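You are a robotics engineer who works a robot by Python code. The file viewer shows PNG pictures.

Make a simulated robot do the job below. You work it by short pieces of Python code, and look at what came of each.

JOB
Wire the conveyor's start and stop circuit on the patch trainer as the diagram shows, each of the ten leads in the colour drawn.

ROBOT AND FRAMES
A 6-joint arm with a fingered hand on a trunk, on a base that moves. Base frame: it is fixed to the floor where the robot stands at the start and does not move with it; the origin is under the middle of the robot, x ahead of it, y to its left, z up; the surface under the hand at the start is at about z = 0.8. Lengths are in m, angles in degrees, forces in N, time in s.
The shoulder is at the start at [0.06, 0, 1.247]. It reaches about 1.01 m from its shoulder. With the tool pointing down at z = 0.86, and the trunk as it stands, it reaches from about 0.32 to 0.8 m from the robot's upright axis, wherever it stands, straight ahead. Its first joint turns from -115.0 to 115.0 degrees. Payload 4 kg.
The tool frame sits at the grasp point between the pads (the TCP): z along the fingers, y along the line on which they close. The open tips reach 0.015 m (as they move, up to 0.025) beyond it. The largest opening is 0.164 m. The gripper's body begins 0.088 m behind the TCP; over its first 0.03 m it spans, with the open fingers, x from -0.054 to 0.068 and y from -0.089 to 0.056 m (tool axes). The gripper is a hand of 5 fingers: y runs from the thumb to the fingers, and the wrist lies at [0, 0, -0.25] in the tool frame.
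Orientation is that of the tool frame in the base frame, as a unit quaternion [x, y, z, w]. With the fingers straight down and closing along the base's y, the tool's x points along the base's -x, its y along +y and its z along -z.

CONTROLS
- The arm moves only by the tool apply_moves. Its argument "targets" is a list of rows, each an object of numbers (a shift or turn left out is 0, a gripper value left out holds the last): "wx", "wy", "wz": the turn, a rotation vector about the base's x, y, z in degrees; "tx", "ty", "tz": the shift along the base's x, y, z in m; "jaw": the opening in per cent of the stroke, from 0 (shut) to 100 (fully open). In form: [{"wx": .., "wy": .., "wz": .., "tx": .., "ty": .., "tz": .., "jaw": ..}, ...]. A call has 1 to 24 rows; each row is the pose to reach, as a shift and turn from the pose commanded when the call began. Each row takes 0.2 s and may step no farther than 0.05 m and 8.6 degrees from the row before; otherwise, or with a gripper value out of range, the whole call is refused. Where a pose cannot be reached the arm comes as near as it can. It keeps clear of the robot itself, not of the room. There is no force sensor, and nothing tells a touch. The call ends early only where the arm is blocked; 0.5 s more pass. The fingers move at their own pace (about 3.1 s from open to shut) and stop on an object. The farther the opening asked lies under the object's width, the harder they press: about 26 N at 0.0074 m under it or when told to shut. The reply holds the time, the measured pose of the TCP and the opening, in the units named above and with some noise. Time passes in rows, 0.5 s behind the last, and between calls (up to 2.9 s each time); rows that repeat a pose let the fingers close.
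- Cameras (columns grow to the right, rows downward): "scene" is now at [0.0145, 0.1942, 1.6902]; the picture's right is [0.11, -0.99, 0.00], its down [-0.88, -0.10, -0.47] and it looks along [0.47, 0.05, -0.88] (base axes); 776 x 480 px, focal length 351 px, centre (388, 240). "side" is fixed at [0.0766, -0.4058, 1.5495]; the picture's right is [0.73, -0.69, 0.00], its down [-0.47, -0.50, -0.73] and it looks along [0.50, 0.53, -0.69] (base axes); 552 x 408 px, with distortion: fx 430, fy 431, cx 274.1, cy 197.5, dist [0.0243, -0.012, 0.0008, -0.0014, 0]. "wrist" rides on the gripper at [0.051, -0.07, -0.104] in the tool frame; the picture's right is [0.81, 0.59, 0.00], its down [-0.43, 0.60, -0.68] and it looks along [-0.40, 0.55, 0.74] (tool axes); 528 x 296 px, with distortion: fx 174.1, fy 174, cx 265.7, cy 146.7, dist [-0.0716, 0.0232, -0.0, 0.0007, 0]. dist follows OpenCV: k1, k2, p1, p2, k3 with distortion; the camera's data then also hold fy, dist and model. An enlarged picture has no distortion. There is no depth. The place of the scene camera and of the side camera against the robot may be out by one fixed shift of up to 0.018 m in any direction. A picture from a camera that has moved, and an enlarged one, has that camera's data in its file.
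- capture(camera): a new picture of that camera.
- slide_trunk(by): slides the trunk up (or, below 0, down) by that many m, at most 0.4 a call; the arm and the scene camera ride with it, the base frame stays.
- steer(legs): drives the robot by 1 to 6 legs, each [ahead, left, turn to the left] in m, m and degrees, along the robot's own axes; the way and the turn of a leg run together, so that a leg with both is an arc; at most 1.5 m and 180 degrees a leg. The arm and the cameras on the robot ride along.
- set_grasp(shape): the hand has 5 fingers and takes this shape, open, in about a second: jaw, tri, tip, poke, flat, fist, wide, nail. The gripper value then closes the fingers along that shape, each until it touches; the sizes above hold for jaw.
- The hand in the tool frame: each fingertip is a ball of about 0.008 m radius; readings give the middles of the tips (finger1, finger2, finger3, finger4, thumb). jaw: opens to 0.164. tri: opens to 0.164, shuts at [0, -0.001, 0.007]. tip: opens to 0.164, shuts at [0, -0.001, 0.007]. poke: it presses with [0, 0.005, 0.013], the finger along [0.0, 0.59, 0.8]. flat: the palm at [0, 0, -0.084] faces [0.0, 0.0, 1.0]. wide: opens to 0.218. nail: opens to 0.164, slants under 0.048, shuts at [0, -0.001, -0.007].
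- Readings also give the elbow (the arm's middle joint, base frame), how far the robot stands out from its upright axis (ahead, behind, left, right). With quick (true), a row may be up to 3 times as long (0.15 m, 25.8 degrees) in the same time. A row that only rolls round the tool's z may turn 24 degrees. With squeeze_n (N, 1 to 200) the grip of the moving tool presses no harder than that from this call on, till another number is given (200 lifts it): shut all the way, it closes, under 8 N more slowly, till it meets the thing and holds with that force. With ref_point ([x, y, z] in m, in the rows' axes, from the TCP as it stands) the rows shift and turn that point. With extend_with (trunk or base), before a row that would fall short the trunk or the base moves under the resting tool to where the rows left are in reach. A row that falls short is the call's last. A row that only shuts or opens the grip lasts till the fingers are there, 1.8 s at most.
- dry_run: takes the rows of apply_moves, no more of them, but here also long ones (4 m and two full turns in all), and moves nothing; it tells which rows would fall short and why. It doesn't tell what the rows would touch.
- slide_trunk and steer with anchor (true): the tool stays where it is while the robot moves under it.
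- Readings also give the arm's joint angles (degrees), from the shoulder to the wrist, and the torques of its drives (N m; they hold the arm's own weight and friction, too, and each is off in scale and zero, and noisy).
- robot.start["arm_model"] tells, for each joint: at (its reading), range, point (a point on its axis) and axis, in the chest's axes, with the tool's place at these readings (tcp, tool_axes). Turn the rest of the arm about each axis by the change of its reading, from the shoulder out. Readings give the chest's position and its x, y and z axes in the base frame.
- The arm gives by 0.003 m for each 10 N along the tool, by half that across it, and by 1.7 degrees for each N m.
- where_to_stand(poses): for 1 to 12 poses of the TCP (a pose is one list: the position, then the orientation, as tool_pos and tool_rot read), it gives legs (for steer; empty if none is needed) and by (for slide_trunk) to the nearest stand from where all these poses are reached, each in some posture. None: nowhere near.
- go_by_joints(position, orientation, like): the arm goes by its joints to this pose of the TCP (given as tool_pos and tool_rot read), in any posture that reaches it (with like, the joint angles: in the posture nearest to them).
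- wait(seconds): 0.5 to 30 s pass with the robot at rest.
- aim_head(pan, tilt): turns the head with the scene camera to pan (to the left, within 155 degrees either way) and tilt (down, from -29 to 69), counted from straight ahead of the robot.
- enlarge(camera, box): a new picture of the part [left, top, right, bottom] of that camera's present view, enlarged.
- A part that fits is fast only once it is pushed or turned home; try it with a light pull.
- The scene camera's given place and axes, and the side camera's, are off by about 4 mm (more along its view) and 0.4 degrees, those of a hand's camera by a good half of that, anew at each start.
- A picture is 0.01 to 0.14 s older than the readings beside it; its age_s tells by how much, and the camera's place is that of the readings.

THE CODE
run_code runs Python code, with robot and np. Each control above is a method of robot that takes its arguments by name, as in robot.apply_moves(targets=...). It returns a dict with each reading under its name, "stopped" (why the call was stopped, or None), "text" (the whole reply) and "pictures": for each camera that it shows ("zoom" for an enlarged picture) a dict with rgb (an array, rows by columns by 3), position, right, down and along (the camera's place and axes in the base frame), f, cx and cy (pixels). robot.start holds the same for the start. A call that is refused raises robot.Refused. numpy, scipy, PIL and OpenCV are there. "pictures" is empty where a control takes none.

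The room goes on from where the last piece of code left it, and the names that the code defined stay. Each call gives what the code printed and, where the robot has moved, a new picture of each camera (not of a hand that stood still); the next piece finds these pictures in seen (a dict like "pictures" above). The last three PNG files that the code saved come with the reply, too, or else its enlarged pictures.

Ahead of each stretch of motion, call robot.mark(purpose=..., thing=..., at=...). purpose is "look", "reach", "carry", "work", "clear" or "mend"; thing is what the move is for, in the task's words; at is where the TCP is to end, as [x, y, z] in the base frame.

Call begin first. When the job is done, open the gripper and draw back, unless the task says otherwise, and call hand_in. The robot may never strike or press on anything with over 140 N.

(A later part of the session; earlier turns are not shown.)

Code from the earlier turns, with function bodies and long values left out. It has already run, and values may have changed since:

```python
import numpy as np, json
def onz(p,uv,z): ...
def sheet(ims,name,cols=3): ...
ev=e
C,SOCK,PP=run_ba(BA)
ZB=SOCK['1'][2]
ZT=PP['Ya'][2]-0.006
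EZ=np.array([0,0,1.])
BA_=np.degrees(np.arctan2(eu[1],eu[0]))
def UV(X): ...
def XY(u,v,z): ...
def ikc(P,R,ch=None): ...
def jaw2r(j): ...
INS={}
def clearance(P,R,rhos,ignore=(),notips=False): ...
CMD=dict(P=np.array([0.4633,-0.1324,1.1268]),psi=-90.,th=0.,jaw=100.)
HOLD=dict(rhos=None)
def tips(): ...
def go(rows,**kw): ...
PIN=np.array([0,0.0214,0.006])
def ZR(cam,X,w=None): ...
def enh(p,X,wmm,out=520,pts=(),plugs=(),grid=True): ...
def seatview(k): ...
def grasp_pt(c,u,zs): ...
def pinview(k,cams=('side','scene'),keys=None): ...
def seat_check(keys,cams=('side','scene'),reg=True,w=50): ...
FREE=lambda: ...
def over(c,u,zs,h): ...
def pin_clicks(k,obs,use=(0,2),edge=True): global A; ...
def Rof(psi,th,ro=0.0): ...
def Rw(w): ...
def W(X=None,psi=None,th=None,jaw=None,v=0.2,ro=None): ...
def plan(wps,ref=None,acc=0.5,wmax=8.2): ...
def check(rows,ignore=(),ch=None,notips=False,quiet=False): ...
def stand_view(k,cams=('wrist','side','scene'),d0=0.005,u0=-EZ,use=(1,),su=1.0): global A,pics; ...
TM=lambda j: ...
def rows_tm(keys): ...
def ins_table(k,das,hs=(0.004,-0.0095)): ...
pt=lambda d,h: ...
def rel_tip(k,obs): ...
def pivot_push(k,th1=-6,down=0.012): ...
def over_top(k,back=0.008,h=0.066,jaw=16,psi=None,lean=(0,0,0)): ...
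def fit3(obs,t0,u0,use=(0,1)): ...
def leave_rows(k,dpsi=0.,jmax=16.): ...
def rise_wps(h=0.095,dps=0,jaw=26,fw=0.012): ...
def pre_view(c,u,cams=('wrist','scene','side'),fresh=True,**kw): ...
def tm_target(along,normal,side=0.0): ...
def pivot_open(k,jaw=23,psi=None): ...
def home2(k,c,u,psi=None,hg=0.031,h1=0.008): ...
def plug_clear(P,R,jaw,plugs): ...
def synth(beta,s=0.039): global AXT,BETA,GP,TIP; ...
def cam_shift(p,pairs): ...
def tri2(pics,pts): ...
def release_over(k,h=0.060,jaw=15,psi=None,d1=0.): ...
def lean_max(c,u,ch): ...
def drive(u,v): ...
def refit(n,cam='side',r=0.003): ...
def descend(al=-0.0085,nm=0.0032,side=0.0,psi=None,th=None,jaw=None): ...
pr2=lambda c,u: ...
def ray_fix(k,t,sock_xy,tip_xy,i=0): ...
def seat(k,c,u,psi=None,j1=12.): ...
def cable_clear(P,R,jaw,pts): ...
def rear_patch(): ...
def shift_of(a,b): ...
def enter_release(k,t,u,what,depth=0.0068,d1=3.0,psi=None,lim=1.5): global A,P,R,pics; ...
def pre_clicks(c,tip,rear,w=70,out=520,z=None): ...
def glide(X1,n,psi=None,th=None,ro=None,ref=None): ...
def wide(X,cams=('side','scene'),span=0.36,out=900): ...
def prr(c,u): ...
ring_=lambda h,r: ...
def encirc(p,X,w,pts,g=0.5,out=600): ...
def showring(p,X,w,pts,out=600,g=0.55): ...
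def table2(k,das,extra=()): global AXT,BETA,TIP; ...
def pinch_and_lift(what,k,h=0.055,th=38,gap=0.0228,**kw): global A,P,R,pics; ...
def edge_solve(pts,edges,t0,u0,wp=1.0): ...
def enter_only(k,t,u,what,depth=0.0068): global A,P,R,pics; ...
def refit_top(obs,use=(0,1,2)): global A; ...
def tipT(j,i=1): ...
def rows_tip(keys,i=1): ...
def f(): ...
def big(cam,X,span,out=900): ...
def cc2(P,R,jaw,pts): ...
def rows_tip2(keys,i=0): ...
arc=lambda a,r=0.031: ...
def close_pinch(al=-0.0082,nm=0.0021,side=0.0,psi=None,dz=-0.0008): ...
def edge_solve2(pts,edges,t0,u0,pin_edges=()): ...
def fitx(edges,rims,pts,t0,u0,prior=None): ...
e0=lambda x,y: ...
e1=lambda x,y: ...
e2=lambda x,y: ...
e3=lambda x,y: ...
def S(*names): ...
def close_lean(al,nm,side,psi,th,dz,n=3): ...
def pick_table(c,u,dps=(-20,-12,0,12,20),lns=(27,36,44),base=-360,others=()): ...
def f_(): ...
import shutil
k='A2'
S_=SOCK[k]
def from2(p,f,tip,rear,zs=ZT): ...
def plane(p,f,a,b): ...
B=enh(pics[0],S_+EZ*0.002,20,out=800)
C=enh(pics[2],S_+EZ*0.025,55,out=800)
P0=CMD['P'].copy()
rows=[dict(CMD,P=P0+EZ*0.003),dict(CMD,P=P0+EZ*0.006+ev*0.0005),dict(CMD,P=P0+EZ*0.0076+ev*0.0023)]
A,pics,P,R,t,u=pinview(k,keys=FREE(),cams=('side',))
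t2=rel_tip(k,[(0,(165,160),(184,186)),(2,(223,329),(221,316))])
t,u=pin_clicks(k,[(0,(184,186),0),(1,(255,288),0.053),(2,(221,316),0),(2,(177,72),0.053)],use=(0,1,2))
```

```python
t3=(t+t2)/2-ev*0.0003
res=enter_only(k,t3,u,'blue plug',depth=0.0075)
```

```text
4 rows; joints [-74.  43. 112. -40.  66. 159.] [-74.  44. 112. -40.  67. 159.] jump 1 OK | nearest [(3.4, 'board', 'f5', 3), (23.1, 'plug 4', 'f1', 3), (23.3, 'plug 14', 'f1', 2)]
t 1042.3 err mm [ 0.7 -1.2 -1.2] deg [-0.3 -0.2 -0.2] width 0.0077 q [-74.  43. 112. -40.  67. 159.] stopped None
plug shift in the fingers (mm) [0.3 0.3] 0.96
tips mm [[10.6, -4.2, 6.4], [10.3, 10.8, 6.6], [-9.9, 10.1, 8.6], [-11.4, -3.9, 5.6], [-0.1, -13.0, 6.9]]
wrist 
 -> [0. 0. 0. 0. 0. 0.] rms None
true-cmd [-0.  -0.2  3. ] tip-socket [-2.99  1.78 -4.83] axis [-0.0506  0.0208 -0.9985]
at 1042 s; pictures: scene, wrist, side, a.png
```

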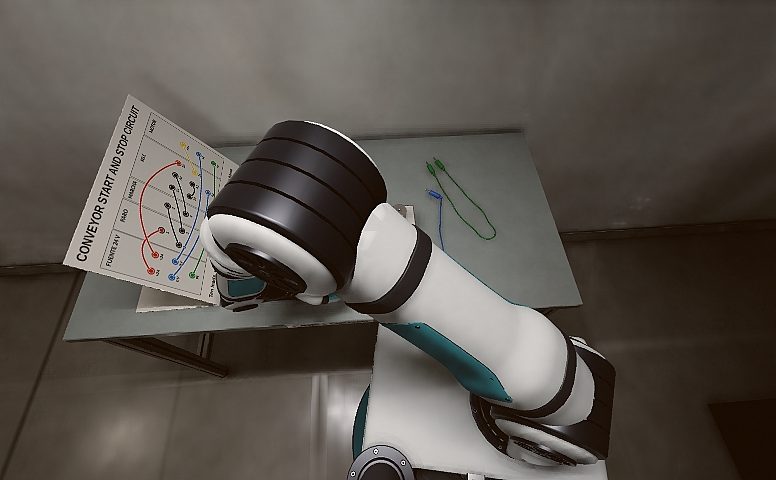

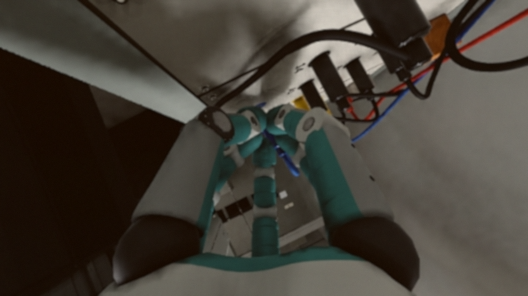

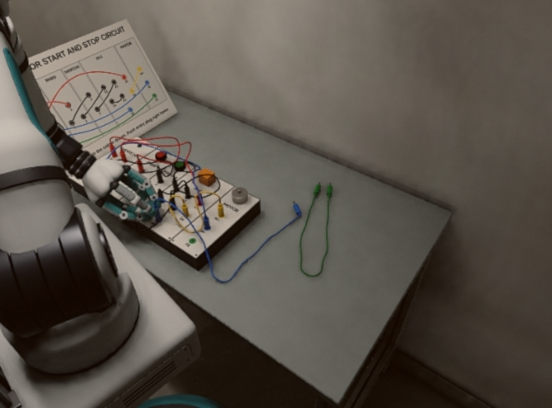

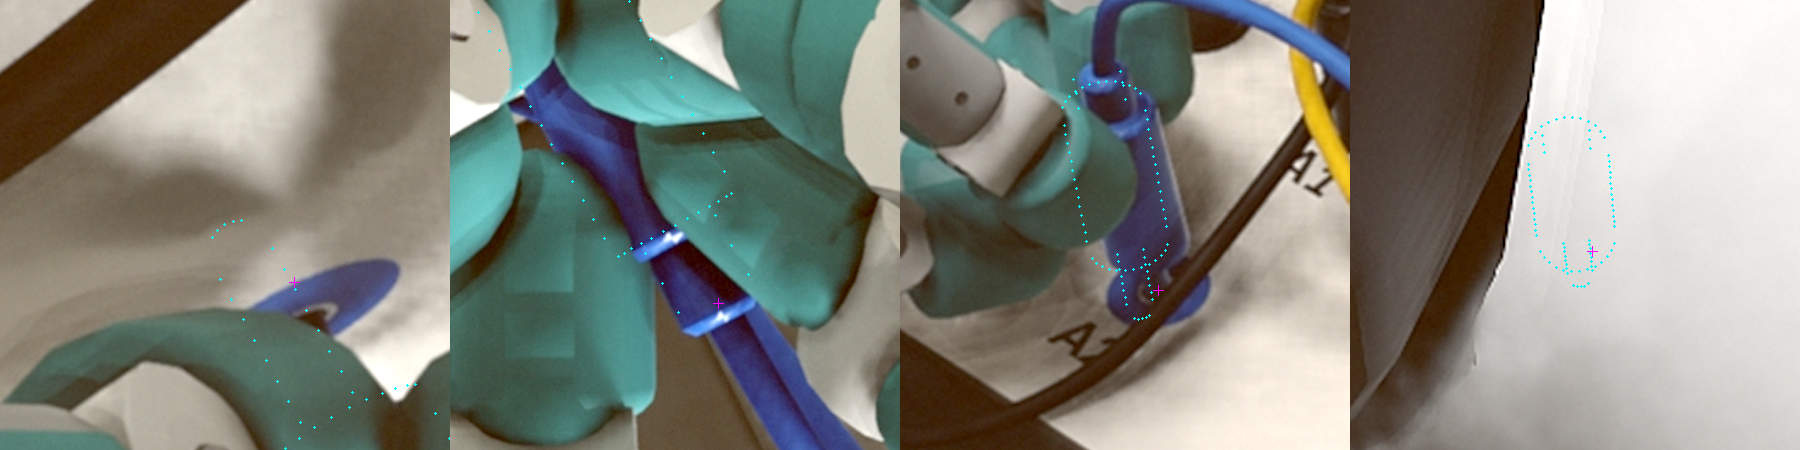

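```python
rows=pivot_open(k,psi=BA_+180-70-360); check(rows); go(rows); HOLD['rhos']=None; tips()
c,u=stand_view(k,use=(0,1),su=0.15,d0=0.006)
```

```text
16 rows; joints [-72.  20. 115. -39.  27. 105.] [-49.  40. 132.   0.  61. 157.] jump 14 OK | nearest [(10.4, 'board', 'f5tip', 0), (14.0, 'plug A1b', 'f2', 13), (16.2, 'plug 14', 'f1', 14)]
t 1046.0 err mm [ 1.  -1.6 -0.5] deg [-0.3 -0.1  0.1] width 0.0378 q [-49.  20. 132.  -0.  28. 109.] stopped None
tips mm [[24.6, -8.4, 6.8], [15.8, 20.5, 7.3], [-16.0, 21.6, 7.3], [-25.4, -8.3, 7.0], [-0.2, -27.1, 6.1]]
depth 8.2 axis [-0.028  0.099 -0.995] [50, 50] 0.233
at 1046 s; pictures: scene, wrist, side, a.png
```

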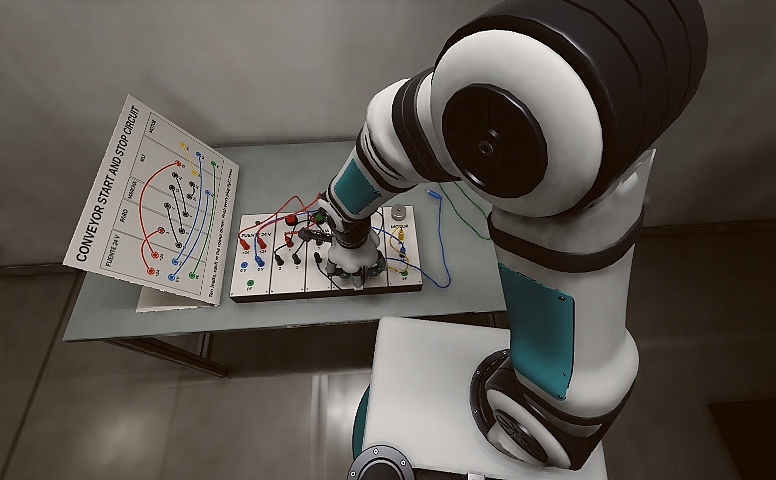

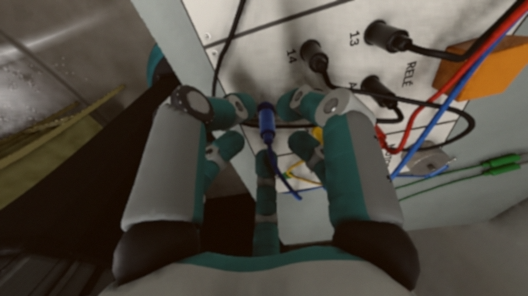

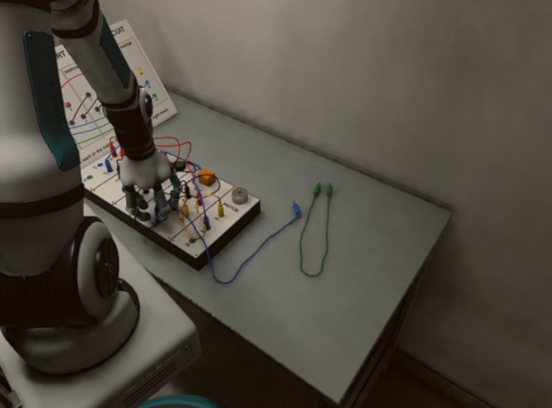

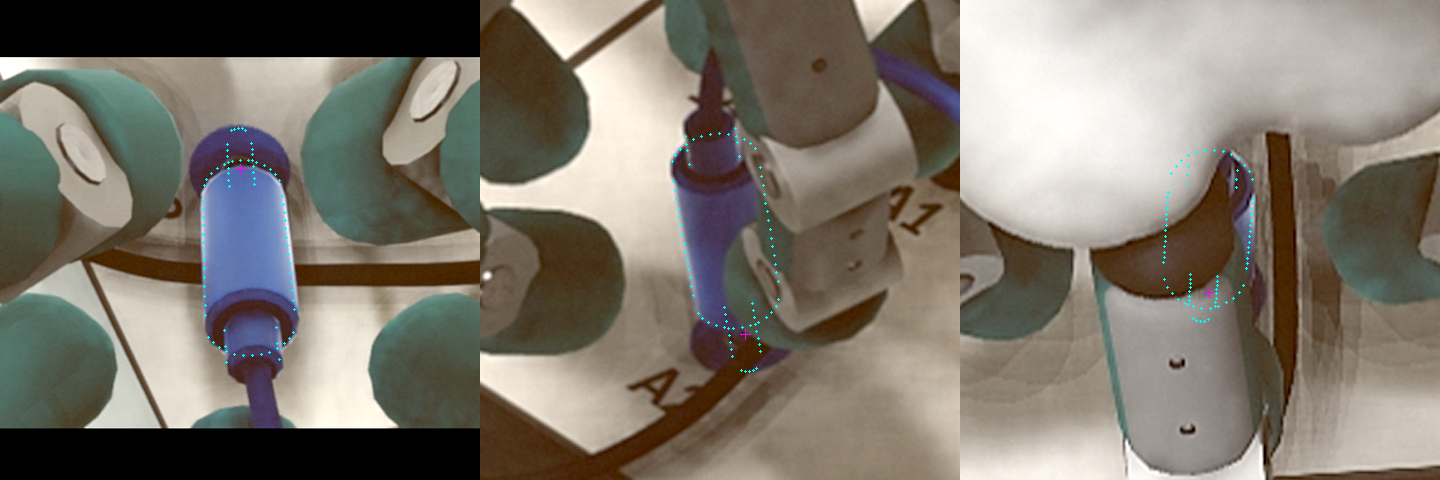

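```python
rows=home2(k,c,u,h1=0.0075); check(rows); robot.mark(purpose='work',thing='push the blue plug home in socket A2',at=[float(x) for x in rows[-1]['P']]); go(rows,squeeze_n=200); tips(); _=seatview(k)
wide(XY(0.5,0.0,ZT),span=0.55)
```

```text
12 rows; joints [-49.  21. 132.   0.  23. 108.] [-49.  25. 133.   0.  27. 108.] jump 1 OK | nearest [(-1.8, 'board', 'f1tip', 11), (7.6, 'plug 14', 'f1', 11), (8.9, 'plug 24', 'f2', 11)]
t 1050.0 err mm [ 1.2  0.7 12.5] deg [-0.2 -0.5  0. ] width 0.0123 q [-49.  23. 132.  -1.  25. 110.] stopped None
tips mm [[8.7, -3.3, 1.5], [7.5, 10.1, 2.8], [-8.1, 9.8, 4.1], [-9.8, -3.9, 1.4], [0.1, -7.9, 6.2]]
tips over socket [[7.7, 6.3, 26.5], [11.2, -6.7, 25.3], [-3.5, -11.8, 23.9], [-9.9, 0.5, 26.5], [-1.9, 7.6, 21.7]]
at 1050 s; pictures: scene, wrist, side, a.png, w.png
```

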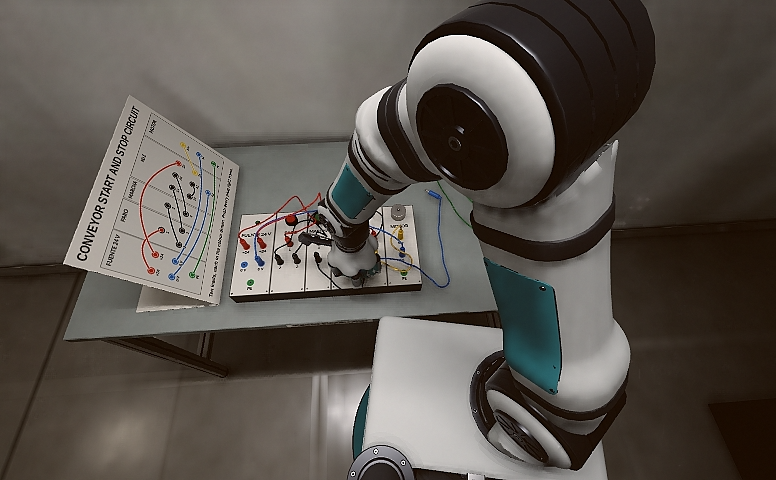

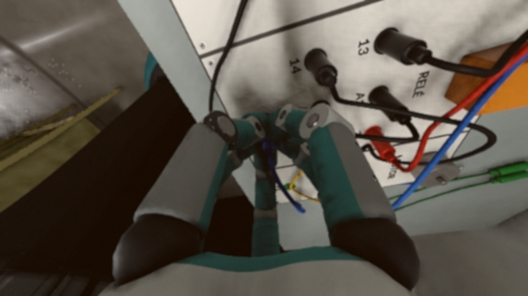

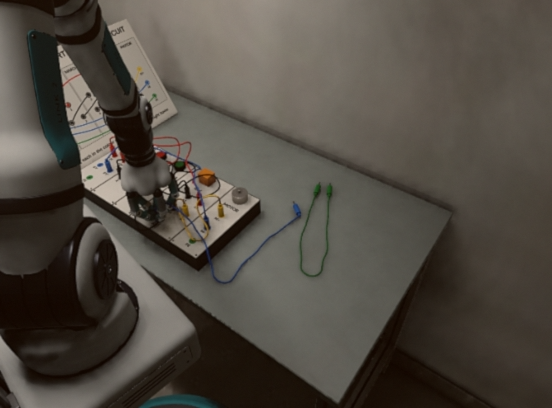

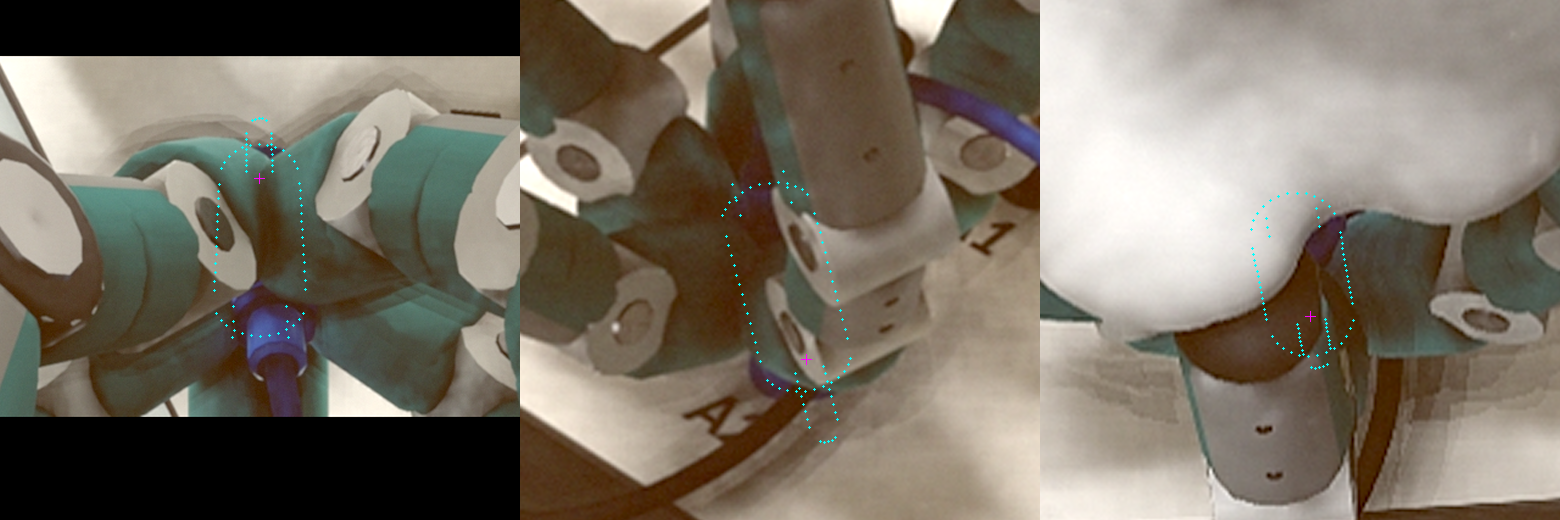

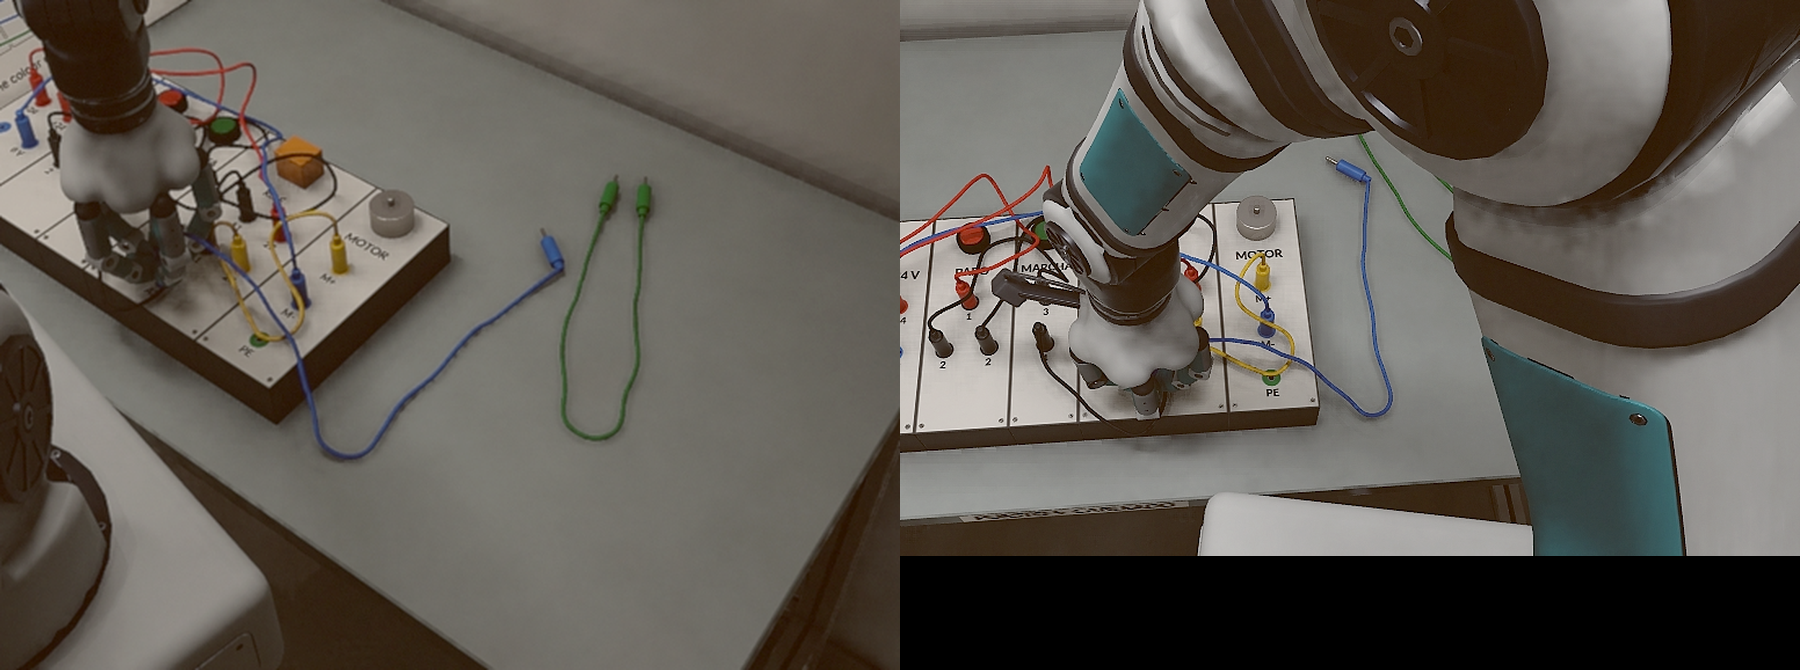

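```python
r1=leave_rows(k,0,16); r1=r1[:4]+[dict(r1[3],P=r1[3]['P']+EZ*0.004,jaw=23.)]
go(r1); tips()
c,u=stand_view(k,use=(0,1),su=0.15,d0=0.012)
```

```text
t 1051.9 err mm [ 1.8 -2.4 -2.5] deg [-0.3 -0.2  0.1] width 0.0372 q [-49.  22. 132.  -1.  26. 109.] stopped None
tips mm [[25.1, -8.4, 7.1], [17.5, 25.4, 7.2], [-14.9, 20.3, 7.0], [-25.5, -7.9, 7.5], [0.1, -26.2, 6.1]]
depth 11.6 axis [-0.011 -0.027 -1.   ] [47, 52] 0.133
at 1052 s; pictures: scene, wrist, side, a.png
```

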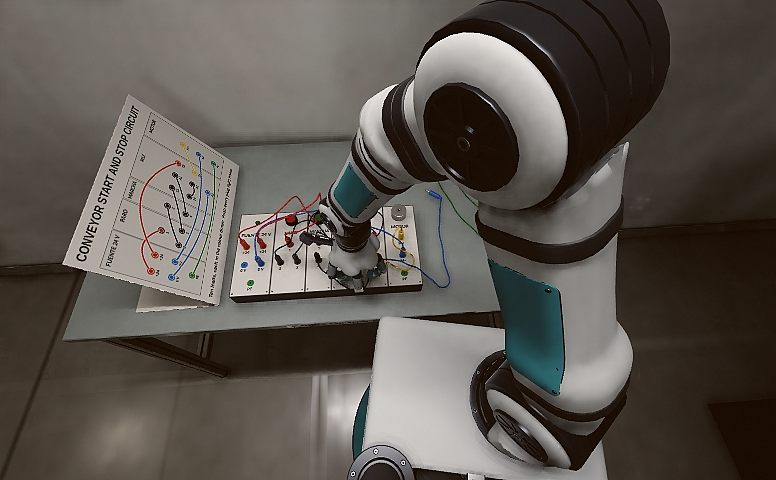

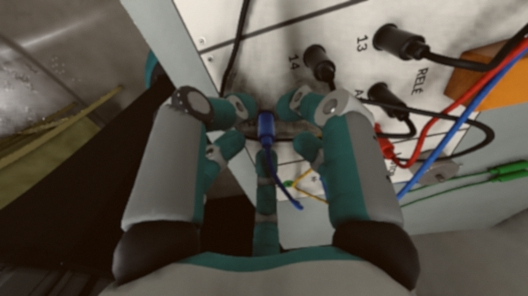

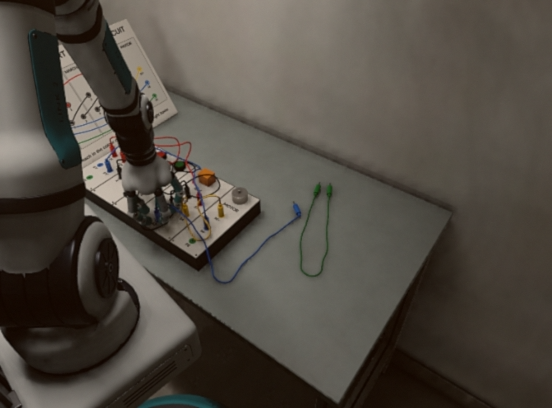

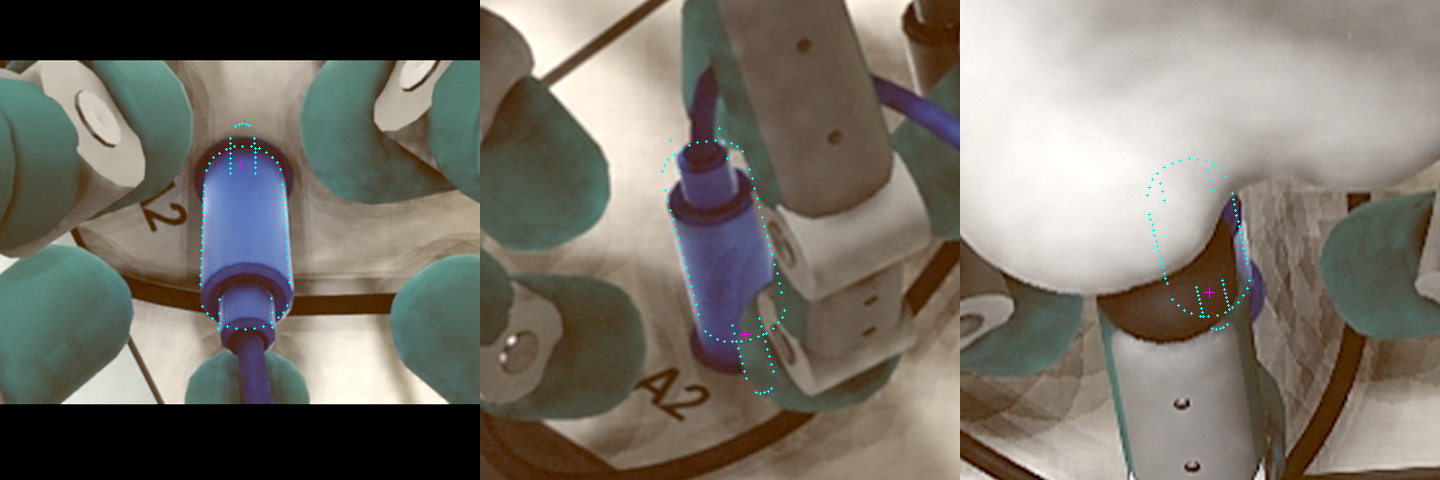

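```python
seat_check(['A2','14'],cams=('side','wrist'),reg=False); wide(XY(0.40,0.16,ZB),span=0.24)
```

```text
at 1052 s; pictures: a.png, w.png
```

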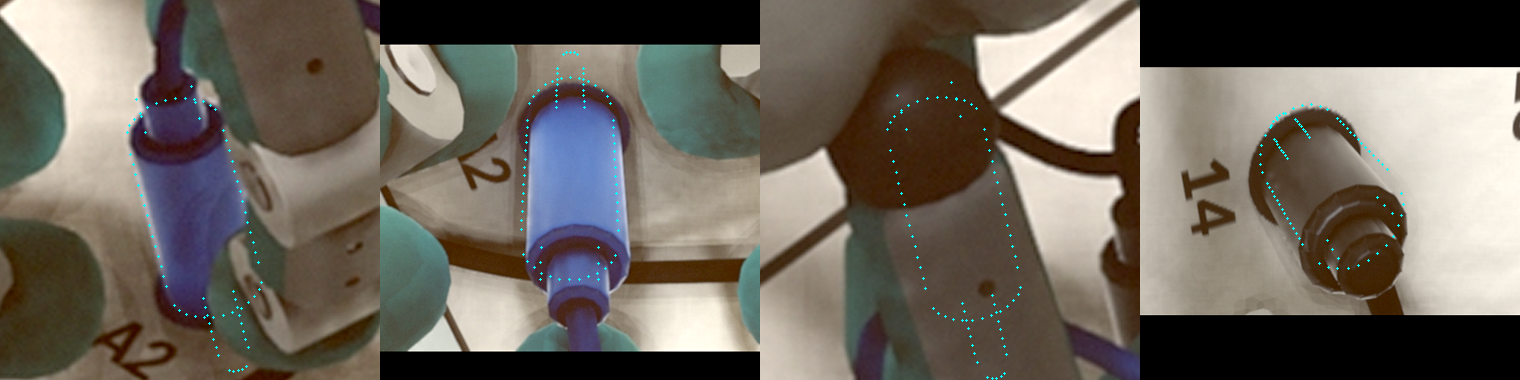

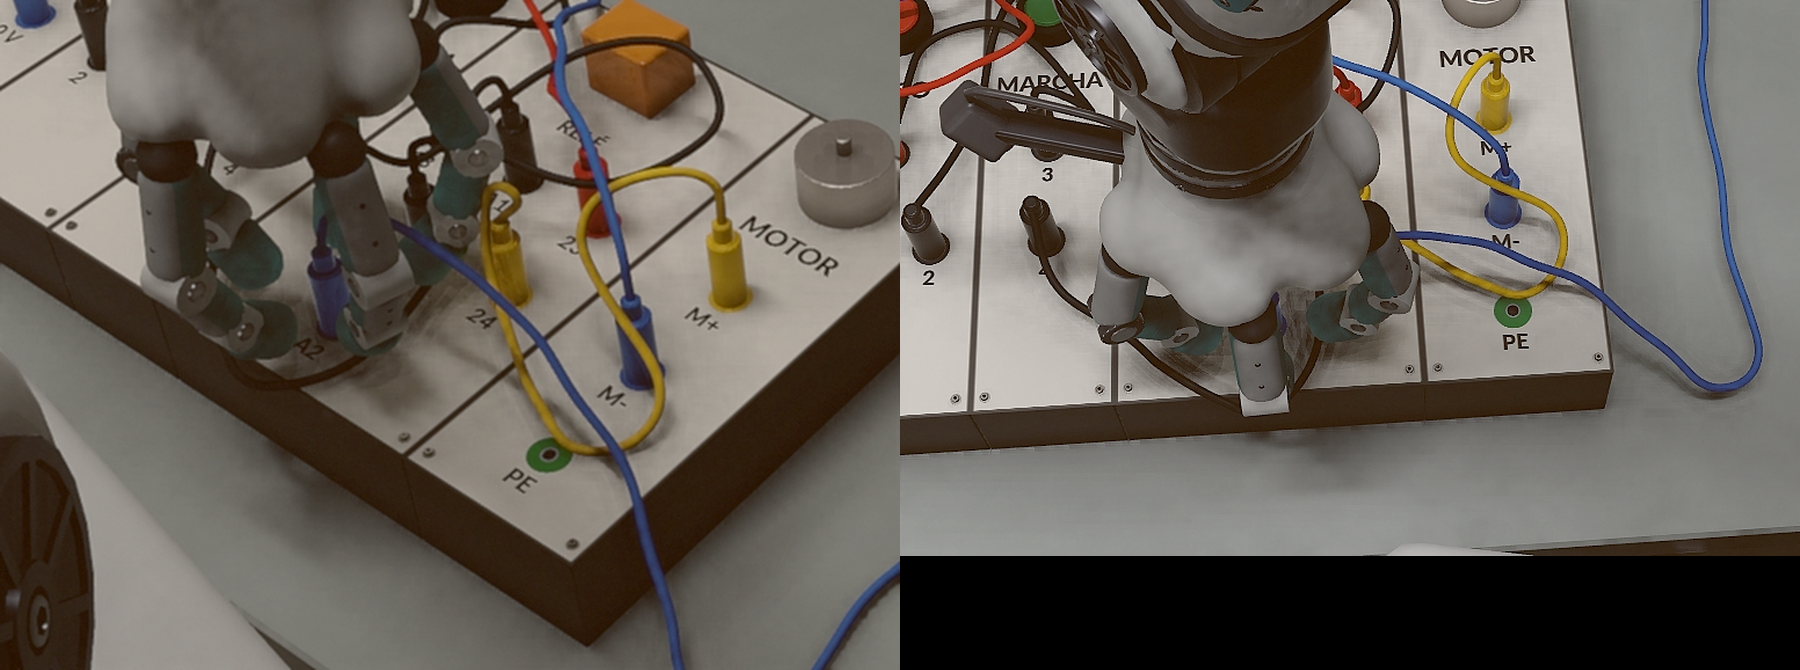

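```python
Xc=XY(0.60,-0.01,ZT+0.005); p_=ZR('side',Xc); B=enh(p_,Xc,130,out=900); p2_=ZR('scene',Xc); C=enh(p2_,Xc,130,out=900); sheet([B[0],C[0]],'a.png',2)
```

```text
at 1052 s; pictures: a.png
```

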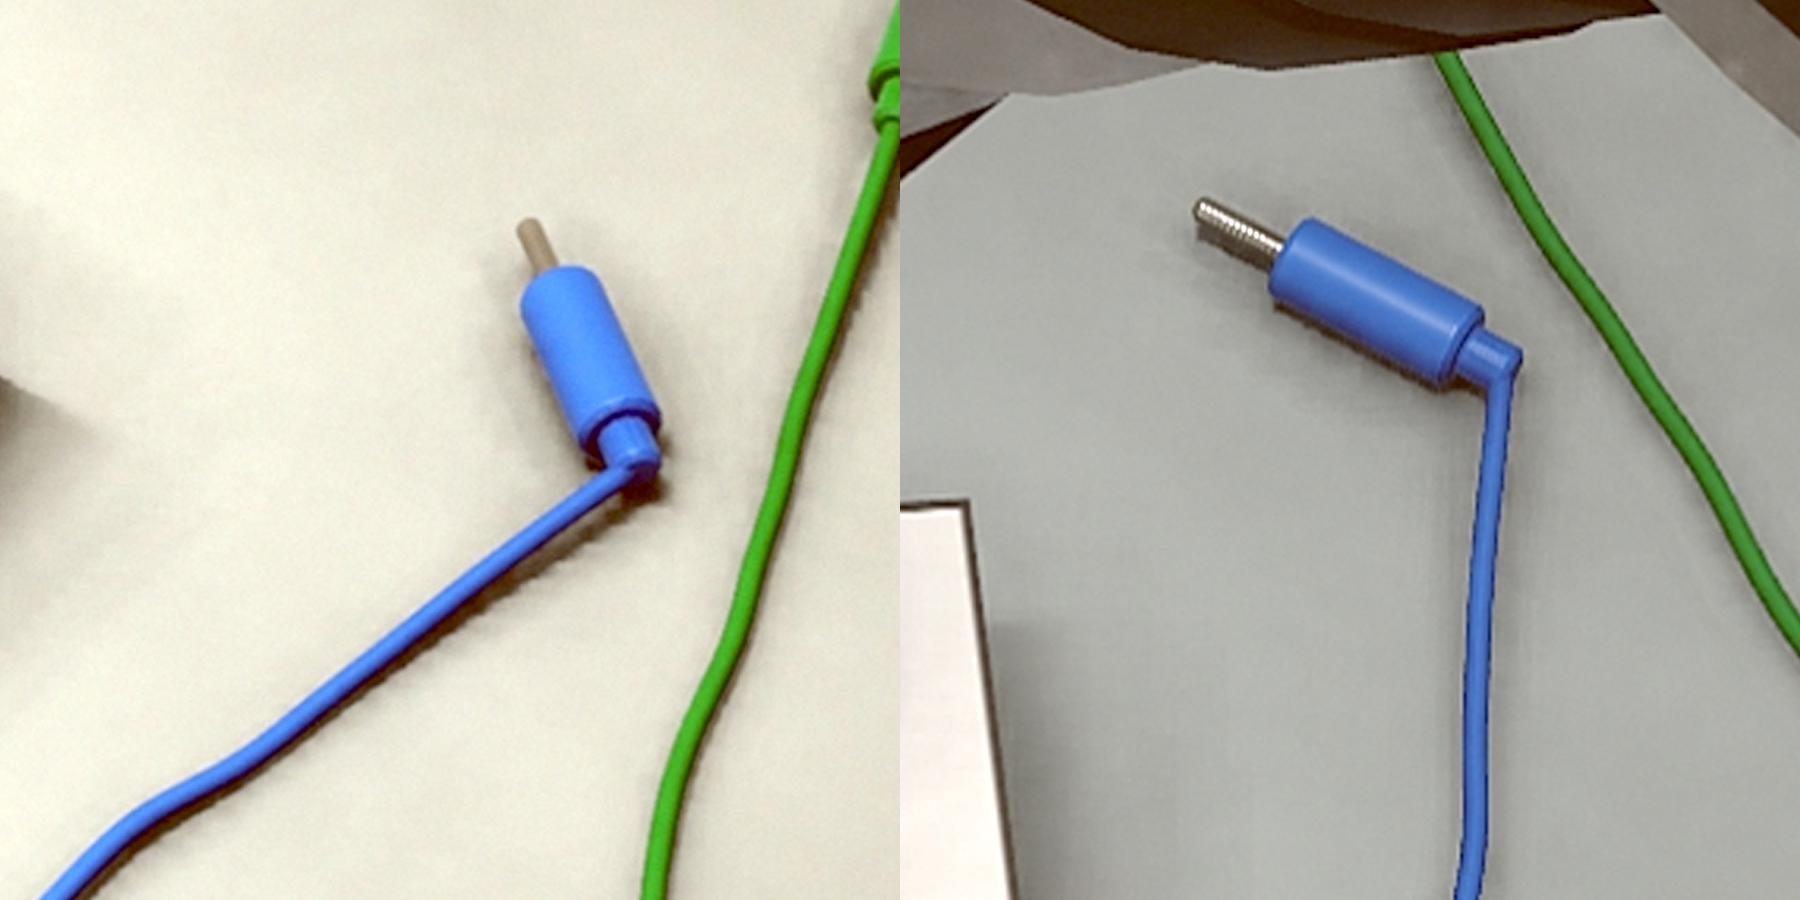

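```python
ca,ua=from2(p_,B[1],(527,224),(637,465)); from2(p2_,C[1],(297,205),(608,370))
ca,ua=refit((ca,ua),r=0.002); hdA=np.degrees(np.arctan2(ua[1],ua[0]))-BA_
cabA=[onz(p_,B[1](xy),ZT+h) for xy,h in (((637,465),0.006),((520,547),0.0045),((400,640),0.003),((260,750),0.002),((140,820),0.002),((50,895),0.002))]
cabG=[onz(p_,B[1](xy),ZT+h) for xy,h in (((888,130),0.006),((845,275),0.004),((800,400),0.002),((765,540),0.002),((725,660),0.002),((675,770),0.002),((655,890),0.002))]
print(np.round([UV(x) for x in cabA],3).tolist()); print(np.round([UV(x) for x in cabG],3).tolist())
g=grasp_pt(ca,ua,ZT)
for dp in (-10,0,10,20):
  for ln in (34,38,42):
    R_=Rof(hdA+BA_+dp,ln); o=[]
    for j in (22,16,10):
        P_=g+EZ*0.003-R_@TM(j); o.append((j,cc2(P_,R_,j,cabA),cc2(P_,R_,j,cabG)))
    print(dp,ln,o,clearance(P_,R_,[jaw2r(22)]*5,ignore=('table',))[0])
```

```text
[ 0.6261 -0.0166  0.8035] 52.1 len 52.1
[ 0.6255 -0.0169  0.8035] 51.9 len 52.7
 [ 0.6255 -0.0166  0.8035] 52.1 4.39
[[0.613, -0.034, 0.803], [0.59, -0.029, 0.802], [0.567, -0.025, 0.8], [0.539, -0.02, 0.799], [0.519, -0.015, 0.799], [0.501, -0.013, 0.799]]
[[0.694, -0.025, 0.803], [0.665, -0.036, 0.801], [0.641, -0.044, 0.799], [0.614, -0.055, 0.799], [0.591, -0.063, 0.799], [0.57, -0.069, 0.799], [0.55, -0.079, 0.799]]
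-10 34 [(22, (6.4, 'f3'), (3.1, 'f2')), (16, (4.7, 'f3'), (4.4, 'f2')), (10, (2.4, 'f2'), (4.8, 'f2'))] (np.float64(27.9), 'board', 'f4')
-10 38 [(22, (5.5, 'f3'), (2.6, 'f2')), (16, (3.8, 'f3'), (3.5, 'f2')), (10, (2.1, 'f3'), (4.0, 'f2'))] (np.float64(29.1), 'board', 'f4')
-10 42 [(22, (4.1, 'f3'), (2.2, 'f2')), (16, (2.3, 'f3'), (2.6, 'f2')), (10, (0.6, 'f3'), (2.7, 'f2'))] (np.float64(30.4), 'board', 'f4')
0 34 [(22, (3.7, 'f3'), (3.2, 'f2')), (16, (2.3, 'f3'), (4.1, 'f2')), (10, (0.9, 'f3'), (4.3, 'f2'))] (np.float64(32.0), 'board', 'f4')
0 38 [(22, (2.7, 'f3'), (2.8, 'f2')), (16, (1.3, 'f3'), (3.2, 'f2')), (10, (-0.0, 'f3'), (3.4, 'f2'))] (np.float64(34.3), 'board', 'f4')
0 42 [(22, (1.8, 'f3'), (2.3, 'f2')), (16, (0.4, 'f3'), (2.2, 'f2')), (10, (-1.0, 'f3'), (2.4, 'f2'))] (np.float64(36.7), 'board', 'f4')
10 34 [(22, (1.8, 'f3'), (3.7, 'f2')), (16, (0.7, 'f3'), (4.0, 'f2')), (10, (-0.4, 'f3'), (4.1, 'f2'))] (np.float64(38.8), 'board', 'f4')
10 38 [(22, (0.8, 'f3'), (3.3, 'f2')), (16, (-0.3, 'f3'), (3.1, 'f2')), (10, (-1.4, 'f3'), (3.2, 'f2'))] (np.float64(41.6), 'board', 'f4')
10 42 [(22, (-0.2, 'f3'), (2.3, 'f2')), (16, (-1.3, 'f3'), (2.2, 'f2')), (10, (-2.3, 'f3'), (2.3, 'f2'))] (np.float64(44.2), 'board', 'f4')
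20 34 [(22, (-0.2, 'f3'), (4.5, 'f2')), (16, (-0.8, 'f3'), (4.2, 'f2')), (10, (-1.4, 'f3'), (4.2, 'f2'))] (np.float64(45.9), 'board', 'f4')
20 38 [(22, (-0.7, 'f3'), (3.5, 'f2')), (16, (-1.3, 'f3'), (3.3, 'f2')), (10, (-1.9, 'f3'), (3.3, 'f2'))] (np.float64(48.6), 'board', 'f4')
20 42 [(22, (-1.2, 'f3'), (2.5, 'f2')), (16, (-1.8, 'f3'), (2.3, 'f2')), (10, (-2.6, 'f3'), (2.3, 'f2'))] (np.float64(51.0), 'board', 'f4')
at 1052 s; pictures: 3896_zoom.png
```

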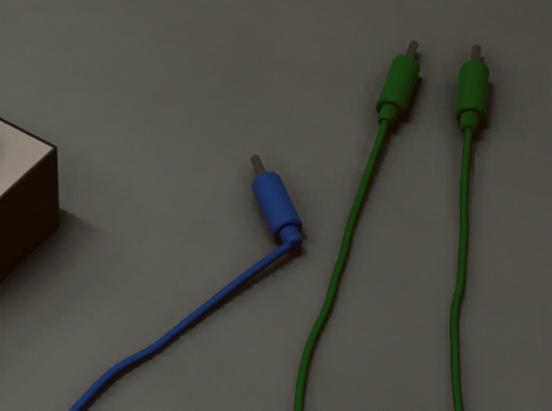

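```python
c,u=ca,ua; ps=hdA+BA_-4-360
w=rise_wps(h=0.11,jaw=22,fw=0); w[0]['jaw']=19
rows=plan(w+[W(XY(0.47,0.09,ZB+0.125),psi=-262,th=12,v=0.22),W(XY(0.585,0.0,ZB+0.06),psi=-292,th=32,v=0.2),W(over(c,u,ZT,0.028),psi=ps,th=38,v=0.1)]); print(check(rows))
for w in rows[::2]+rows[-1:]:
    q=ikc(w['P'],Rw(w)); print(np.round((UV(w['P']+Rw(w)@PIN)-[0,0,ZB])*1e3),round(w['psi']),round(w['th']),round(w['jaw']),np.round(q[3:]).astype(int),clearance(w['P'],Rw(w),[jaw2r(w['jaw'])]*5)[0])
```

```text
16 rows; joints [-49.   8. 117.   0.  28.  39.] [  1.  40. 132.  88.  39. 109.] jump 12 OK | nearest [(17.0, 'plug A1b', 'f2', 0), (20.4, 'plug 14', 'f1', 0), (21.6, 'plug 24', 'f2', 0)]
True
[387. 177.  39.] -240 0 20 [132   0  28 109] (np.float64(17.0), 'plug A1b', 'f2')
[387. 177.  93.] -240 0 21 [132   0  36 109] (np.float64(52.3), 'plug A1b', 'f2tip')
[422. 138. 121.] -249 5 22 [131   8  39 101] (np.float64(76.4), 'plug 24', 'f2tip')
[476.  85. 125.] -263 13 22 [128  20  39  92] (np.float64(79.2), 'plug M+', 'f3tip')
[528.  42. 105.] -277 22 22 [125  36  37  80] (np.float64(75.5), 'motor', 'f3tip')
[578.   5.  68.] -290 31 22 [121  58  34  64] (np.float64(59.2), 'motor', 'f4tip')
[600. -10.  35.] -296 35 22 [120  72  32  53] (np.float64(55.2), 'board', 'f4tip')
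[616. -19.  -0.] -300 37 22 [118  84  32  42] (np.float64(35.7), 'table', 'f2tip')
[621. -23. -11.] -302 38 22 [117  88  32  39] (np.float64(24.8), 'table', 'f2tip')
at 1052 s; pictures: none, as the robot has not moved
```

```python
robot.mark(purpose='clear',thing='blue plug in socket A2',at=[float(x) for x in rows[3]['P']]); go(rows[:4],squeeze_n=10); INS['A2']=1
robot.mark(purpose='reach',thing='second blue lead, second plug',at=[float(x) for x in rows[-1]['P']]); go(rows[4:])
seat_check(['A2','14','24','A1b']); shutil.copy('a.png','b.png')
c2,u2=pre_view(c,u,fresh=False,ry=2,cams=('wrist','scene')); wide(XY(0.45,0.25,ZB),span=0.6)
```

```text
t 1053.3 err mm [ 1.9 -0.4 -0. ] deg [-0.3 -0.   0.1] width 0.0353 q [-46.   8. 132.   1.  40. 107.] stopped None
t 1056.3 err mm [ 0.4 -1.3 -2.3] deg [-0.3  0.1  0.1] width 0.0351 q [  1.  40. 117.  88.  32.  40.] stopped None
true-cmd [-1.6 -0.6  0.2] plug moved [-2.5  0.6  0. ] -0.5 score 4.38 | tips along/left/normal [[-7.7, -16.4, 27.5], [-5.8, 13.3, 27.9]] heights [33.5 33.9]
at 1056 s; pictures: scene, wrist, side, b.png, a.png, w.png
```

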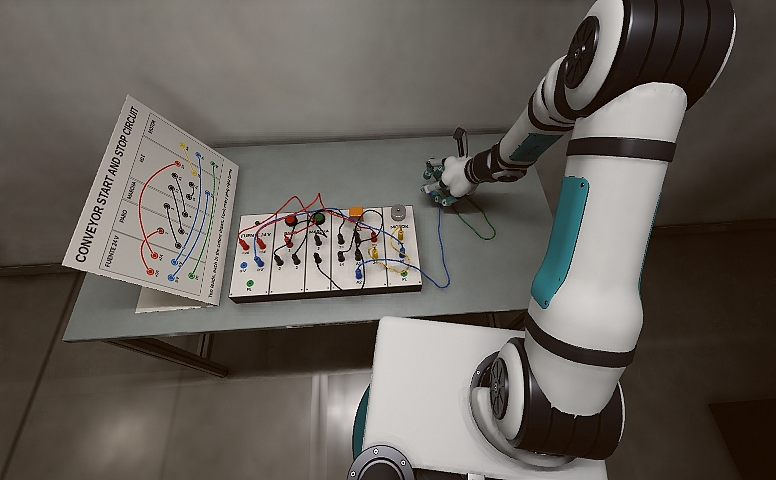

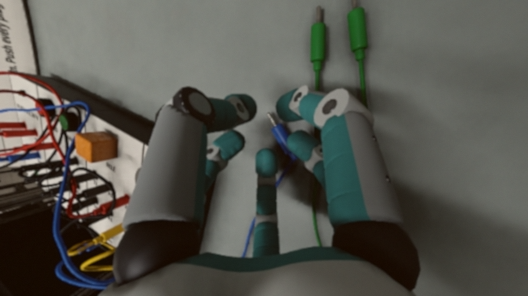

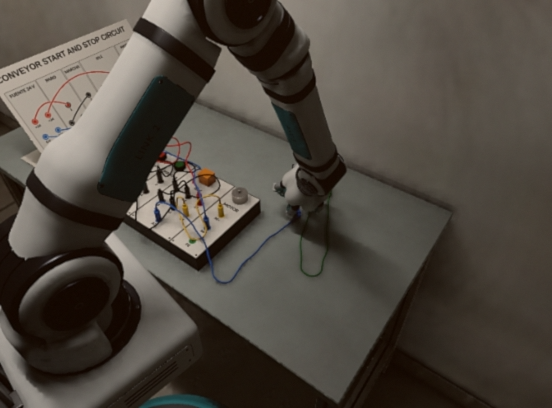

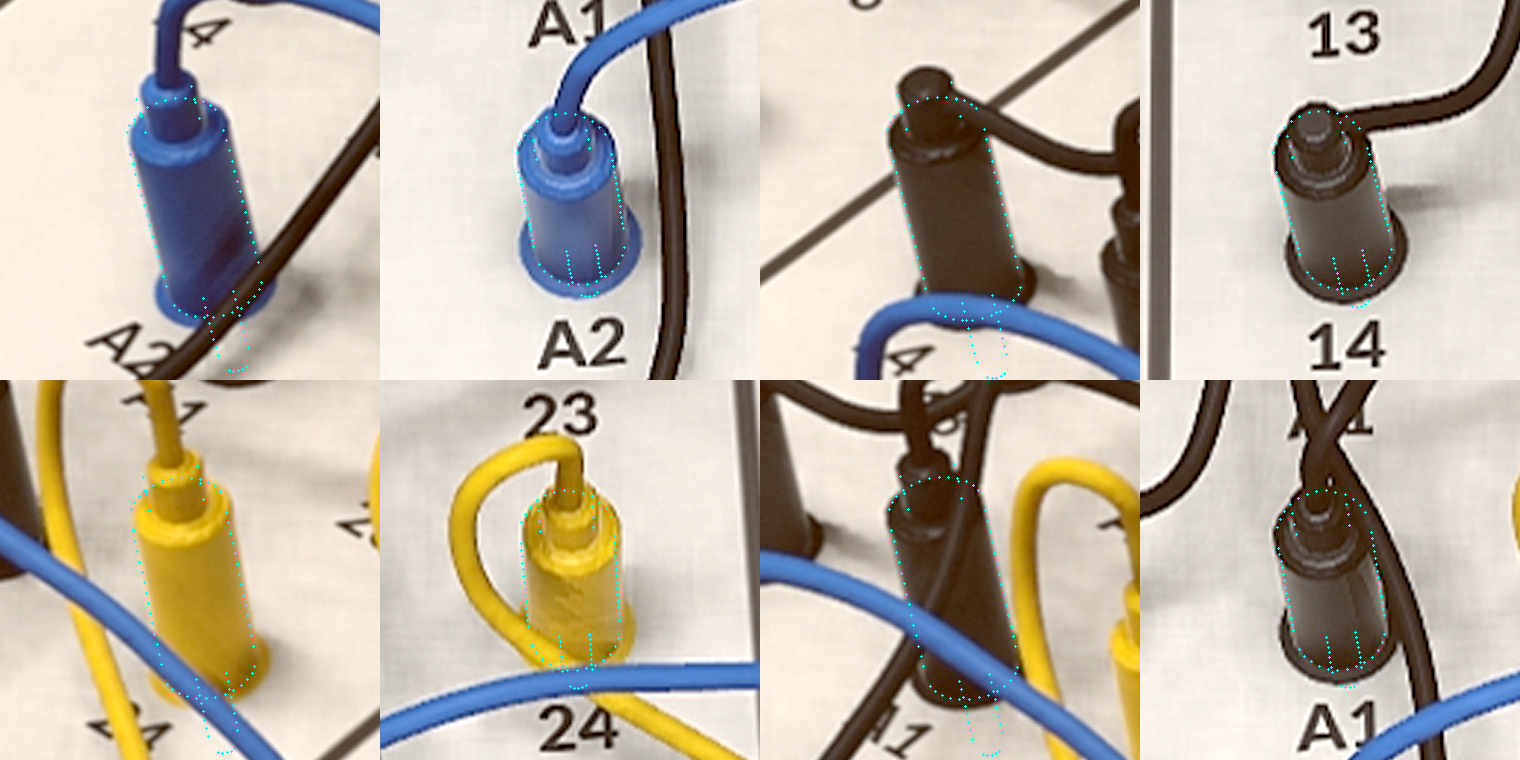

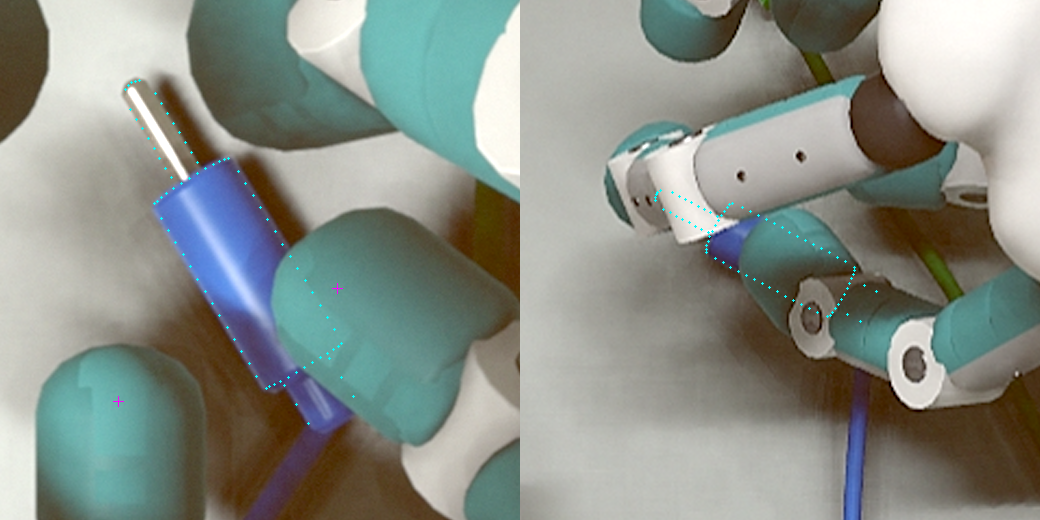

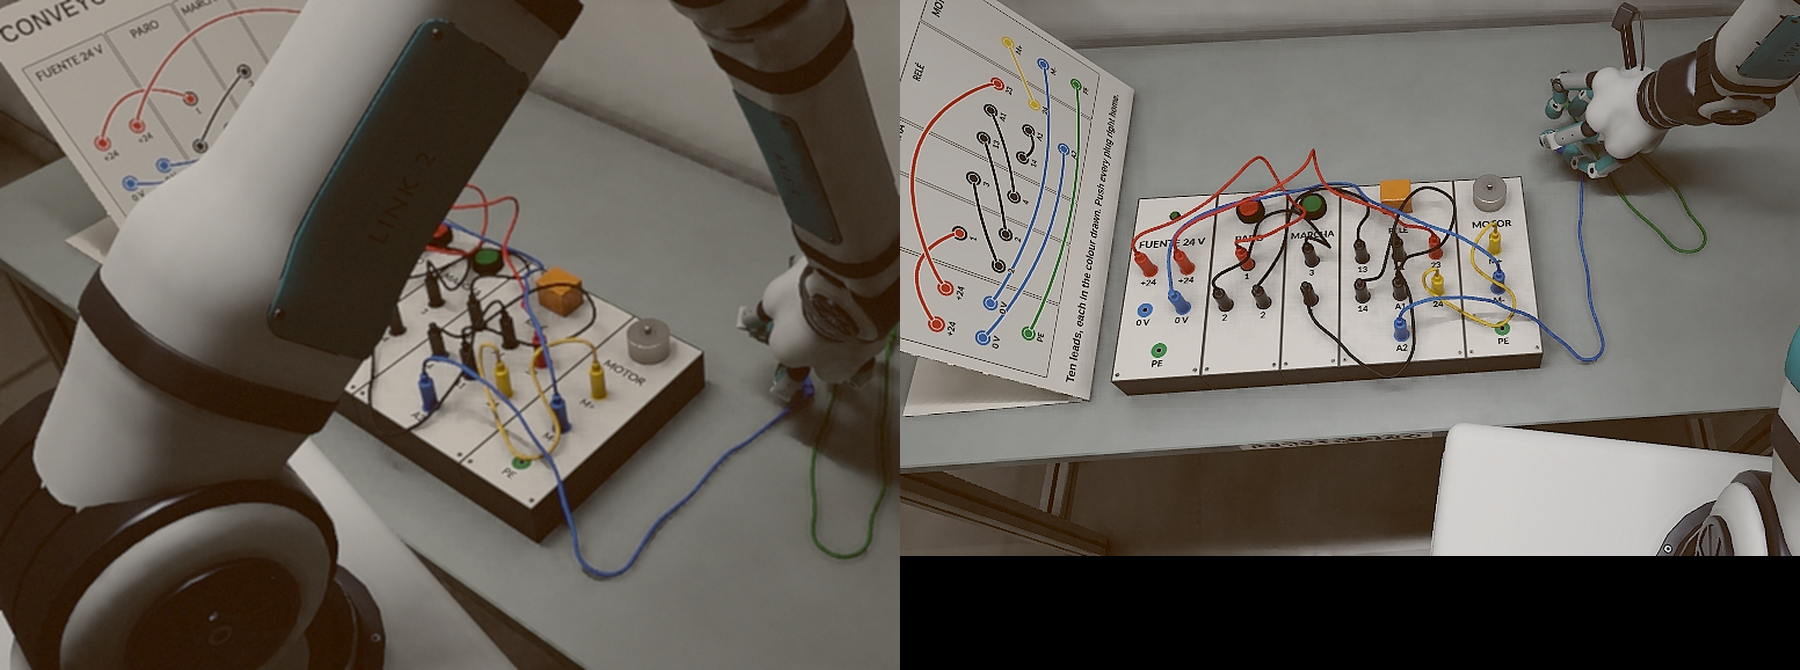

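```python
k='0L'; S_=SOCK[k]
rows=descend(al=-0.0088,nm=0.0036,side=0.0); print(check(rows)); go(rows); tips(); c2,u2=pre_view(c2,u2,ry=2,cams=('wrist','scene'))
```

```text
4 rows; joints [  1.  41. 116.  90.  32.  34.] [  1.  44. 117.  92.  32.  37.] jump 2 OK | nearest [(0.7, 'table', 'f2tip', 3), (30.5, 'board', 'f4', 3), (52.7, 'motor', 'f4', 2)]
True
t 1057.5 err mm [ 1.1 -1.3 -0.3] deg [-0.3  0.1  0.1] width 0.0351 q [  1.  43. 116.  92.  32.  35.] stopped None
tips mm [[24.7, -7.7, 7.0], [14.9, 20.6, 7.4], [-14.9, 20.3, 7.0], [-25.5, -7.9, 7.5], [-0.5, -26.1, 6.8]]
true-cmd [-0.1 -0.1  0.5] plug moved [1.2 0.1 0. ] 1.0 score 4.92 | tips along/left/normal [[-9.4, -14.8, 3.6], [-7.1, 15.0, 4.1]] heights [ 9.6 10.1]
at 1058 s; pictures: scene, wrist, side, a.png
```

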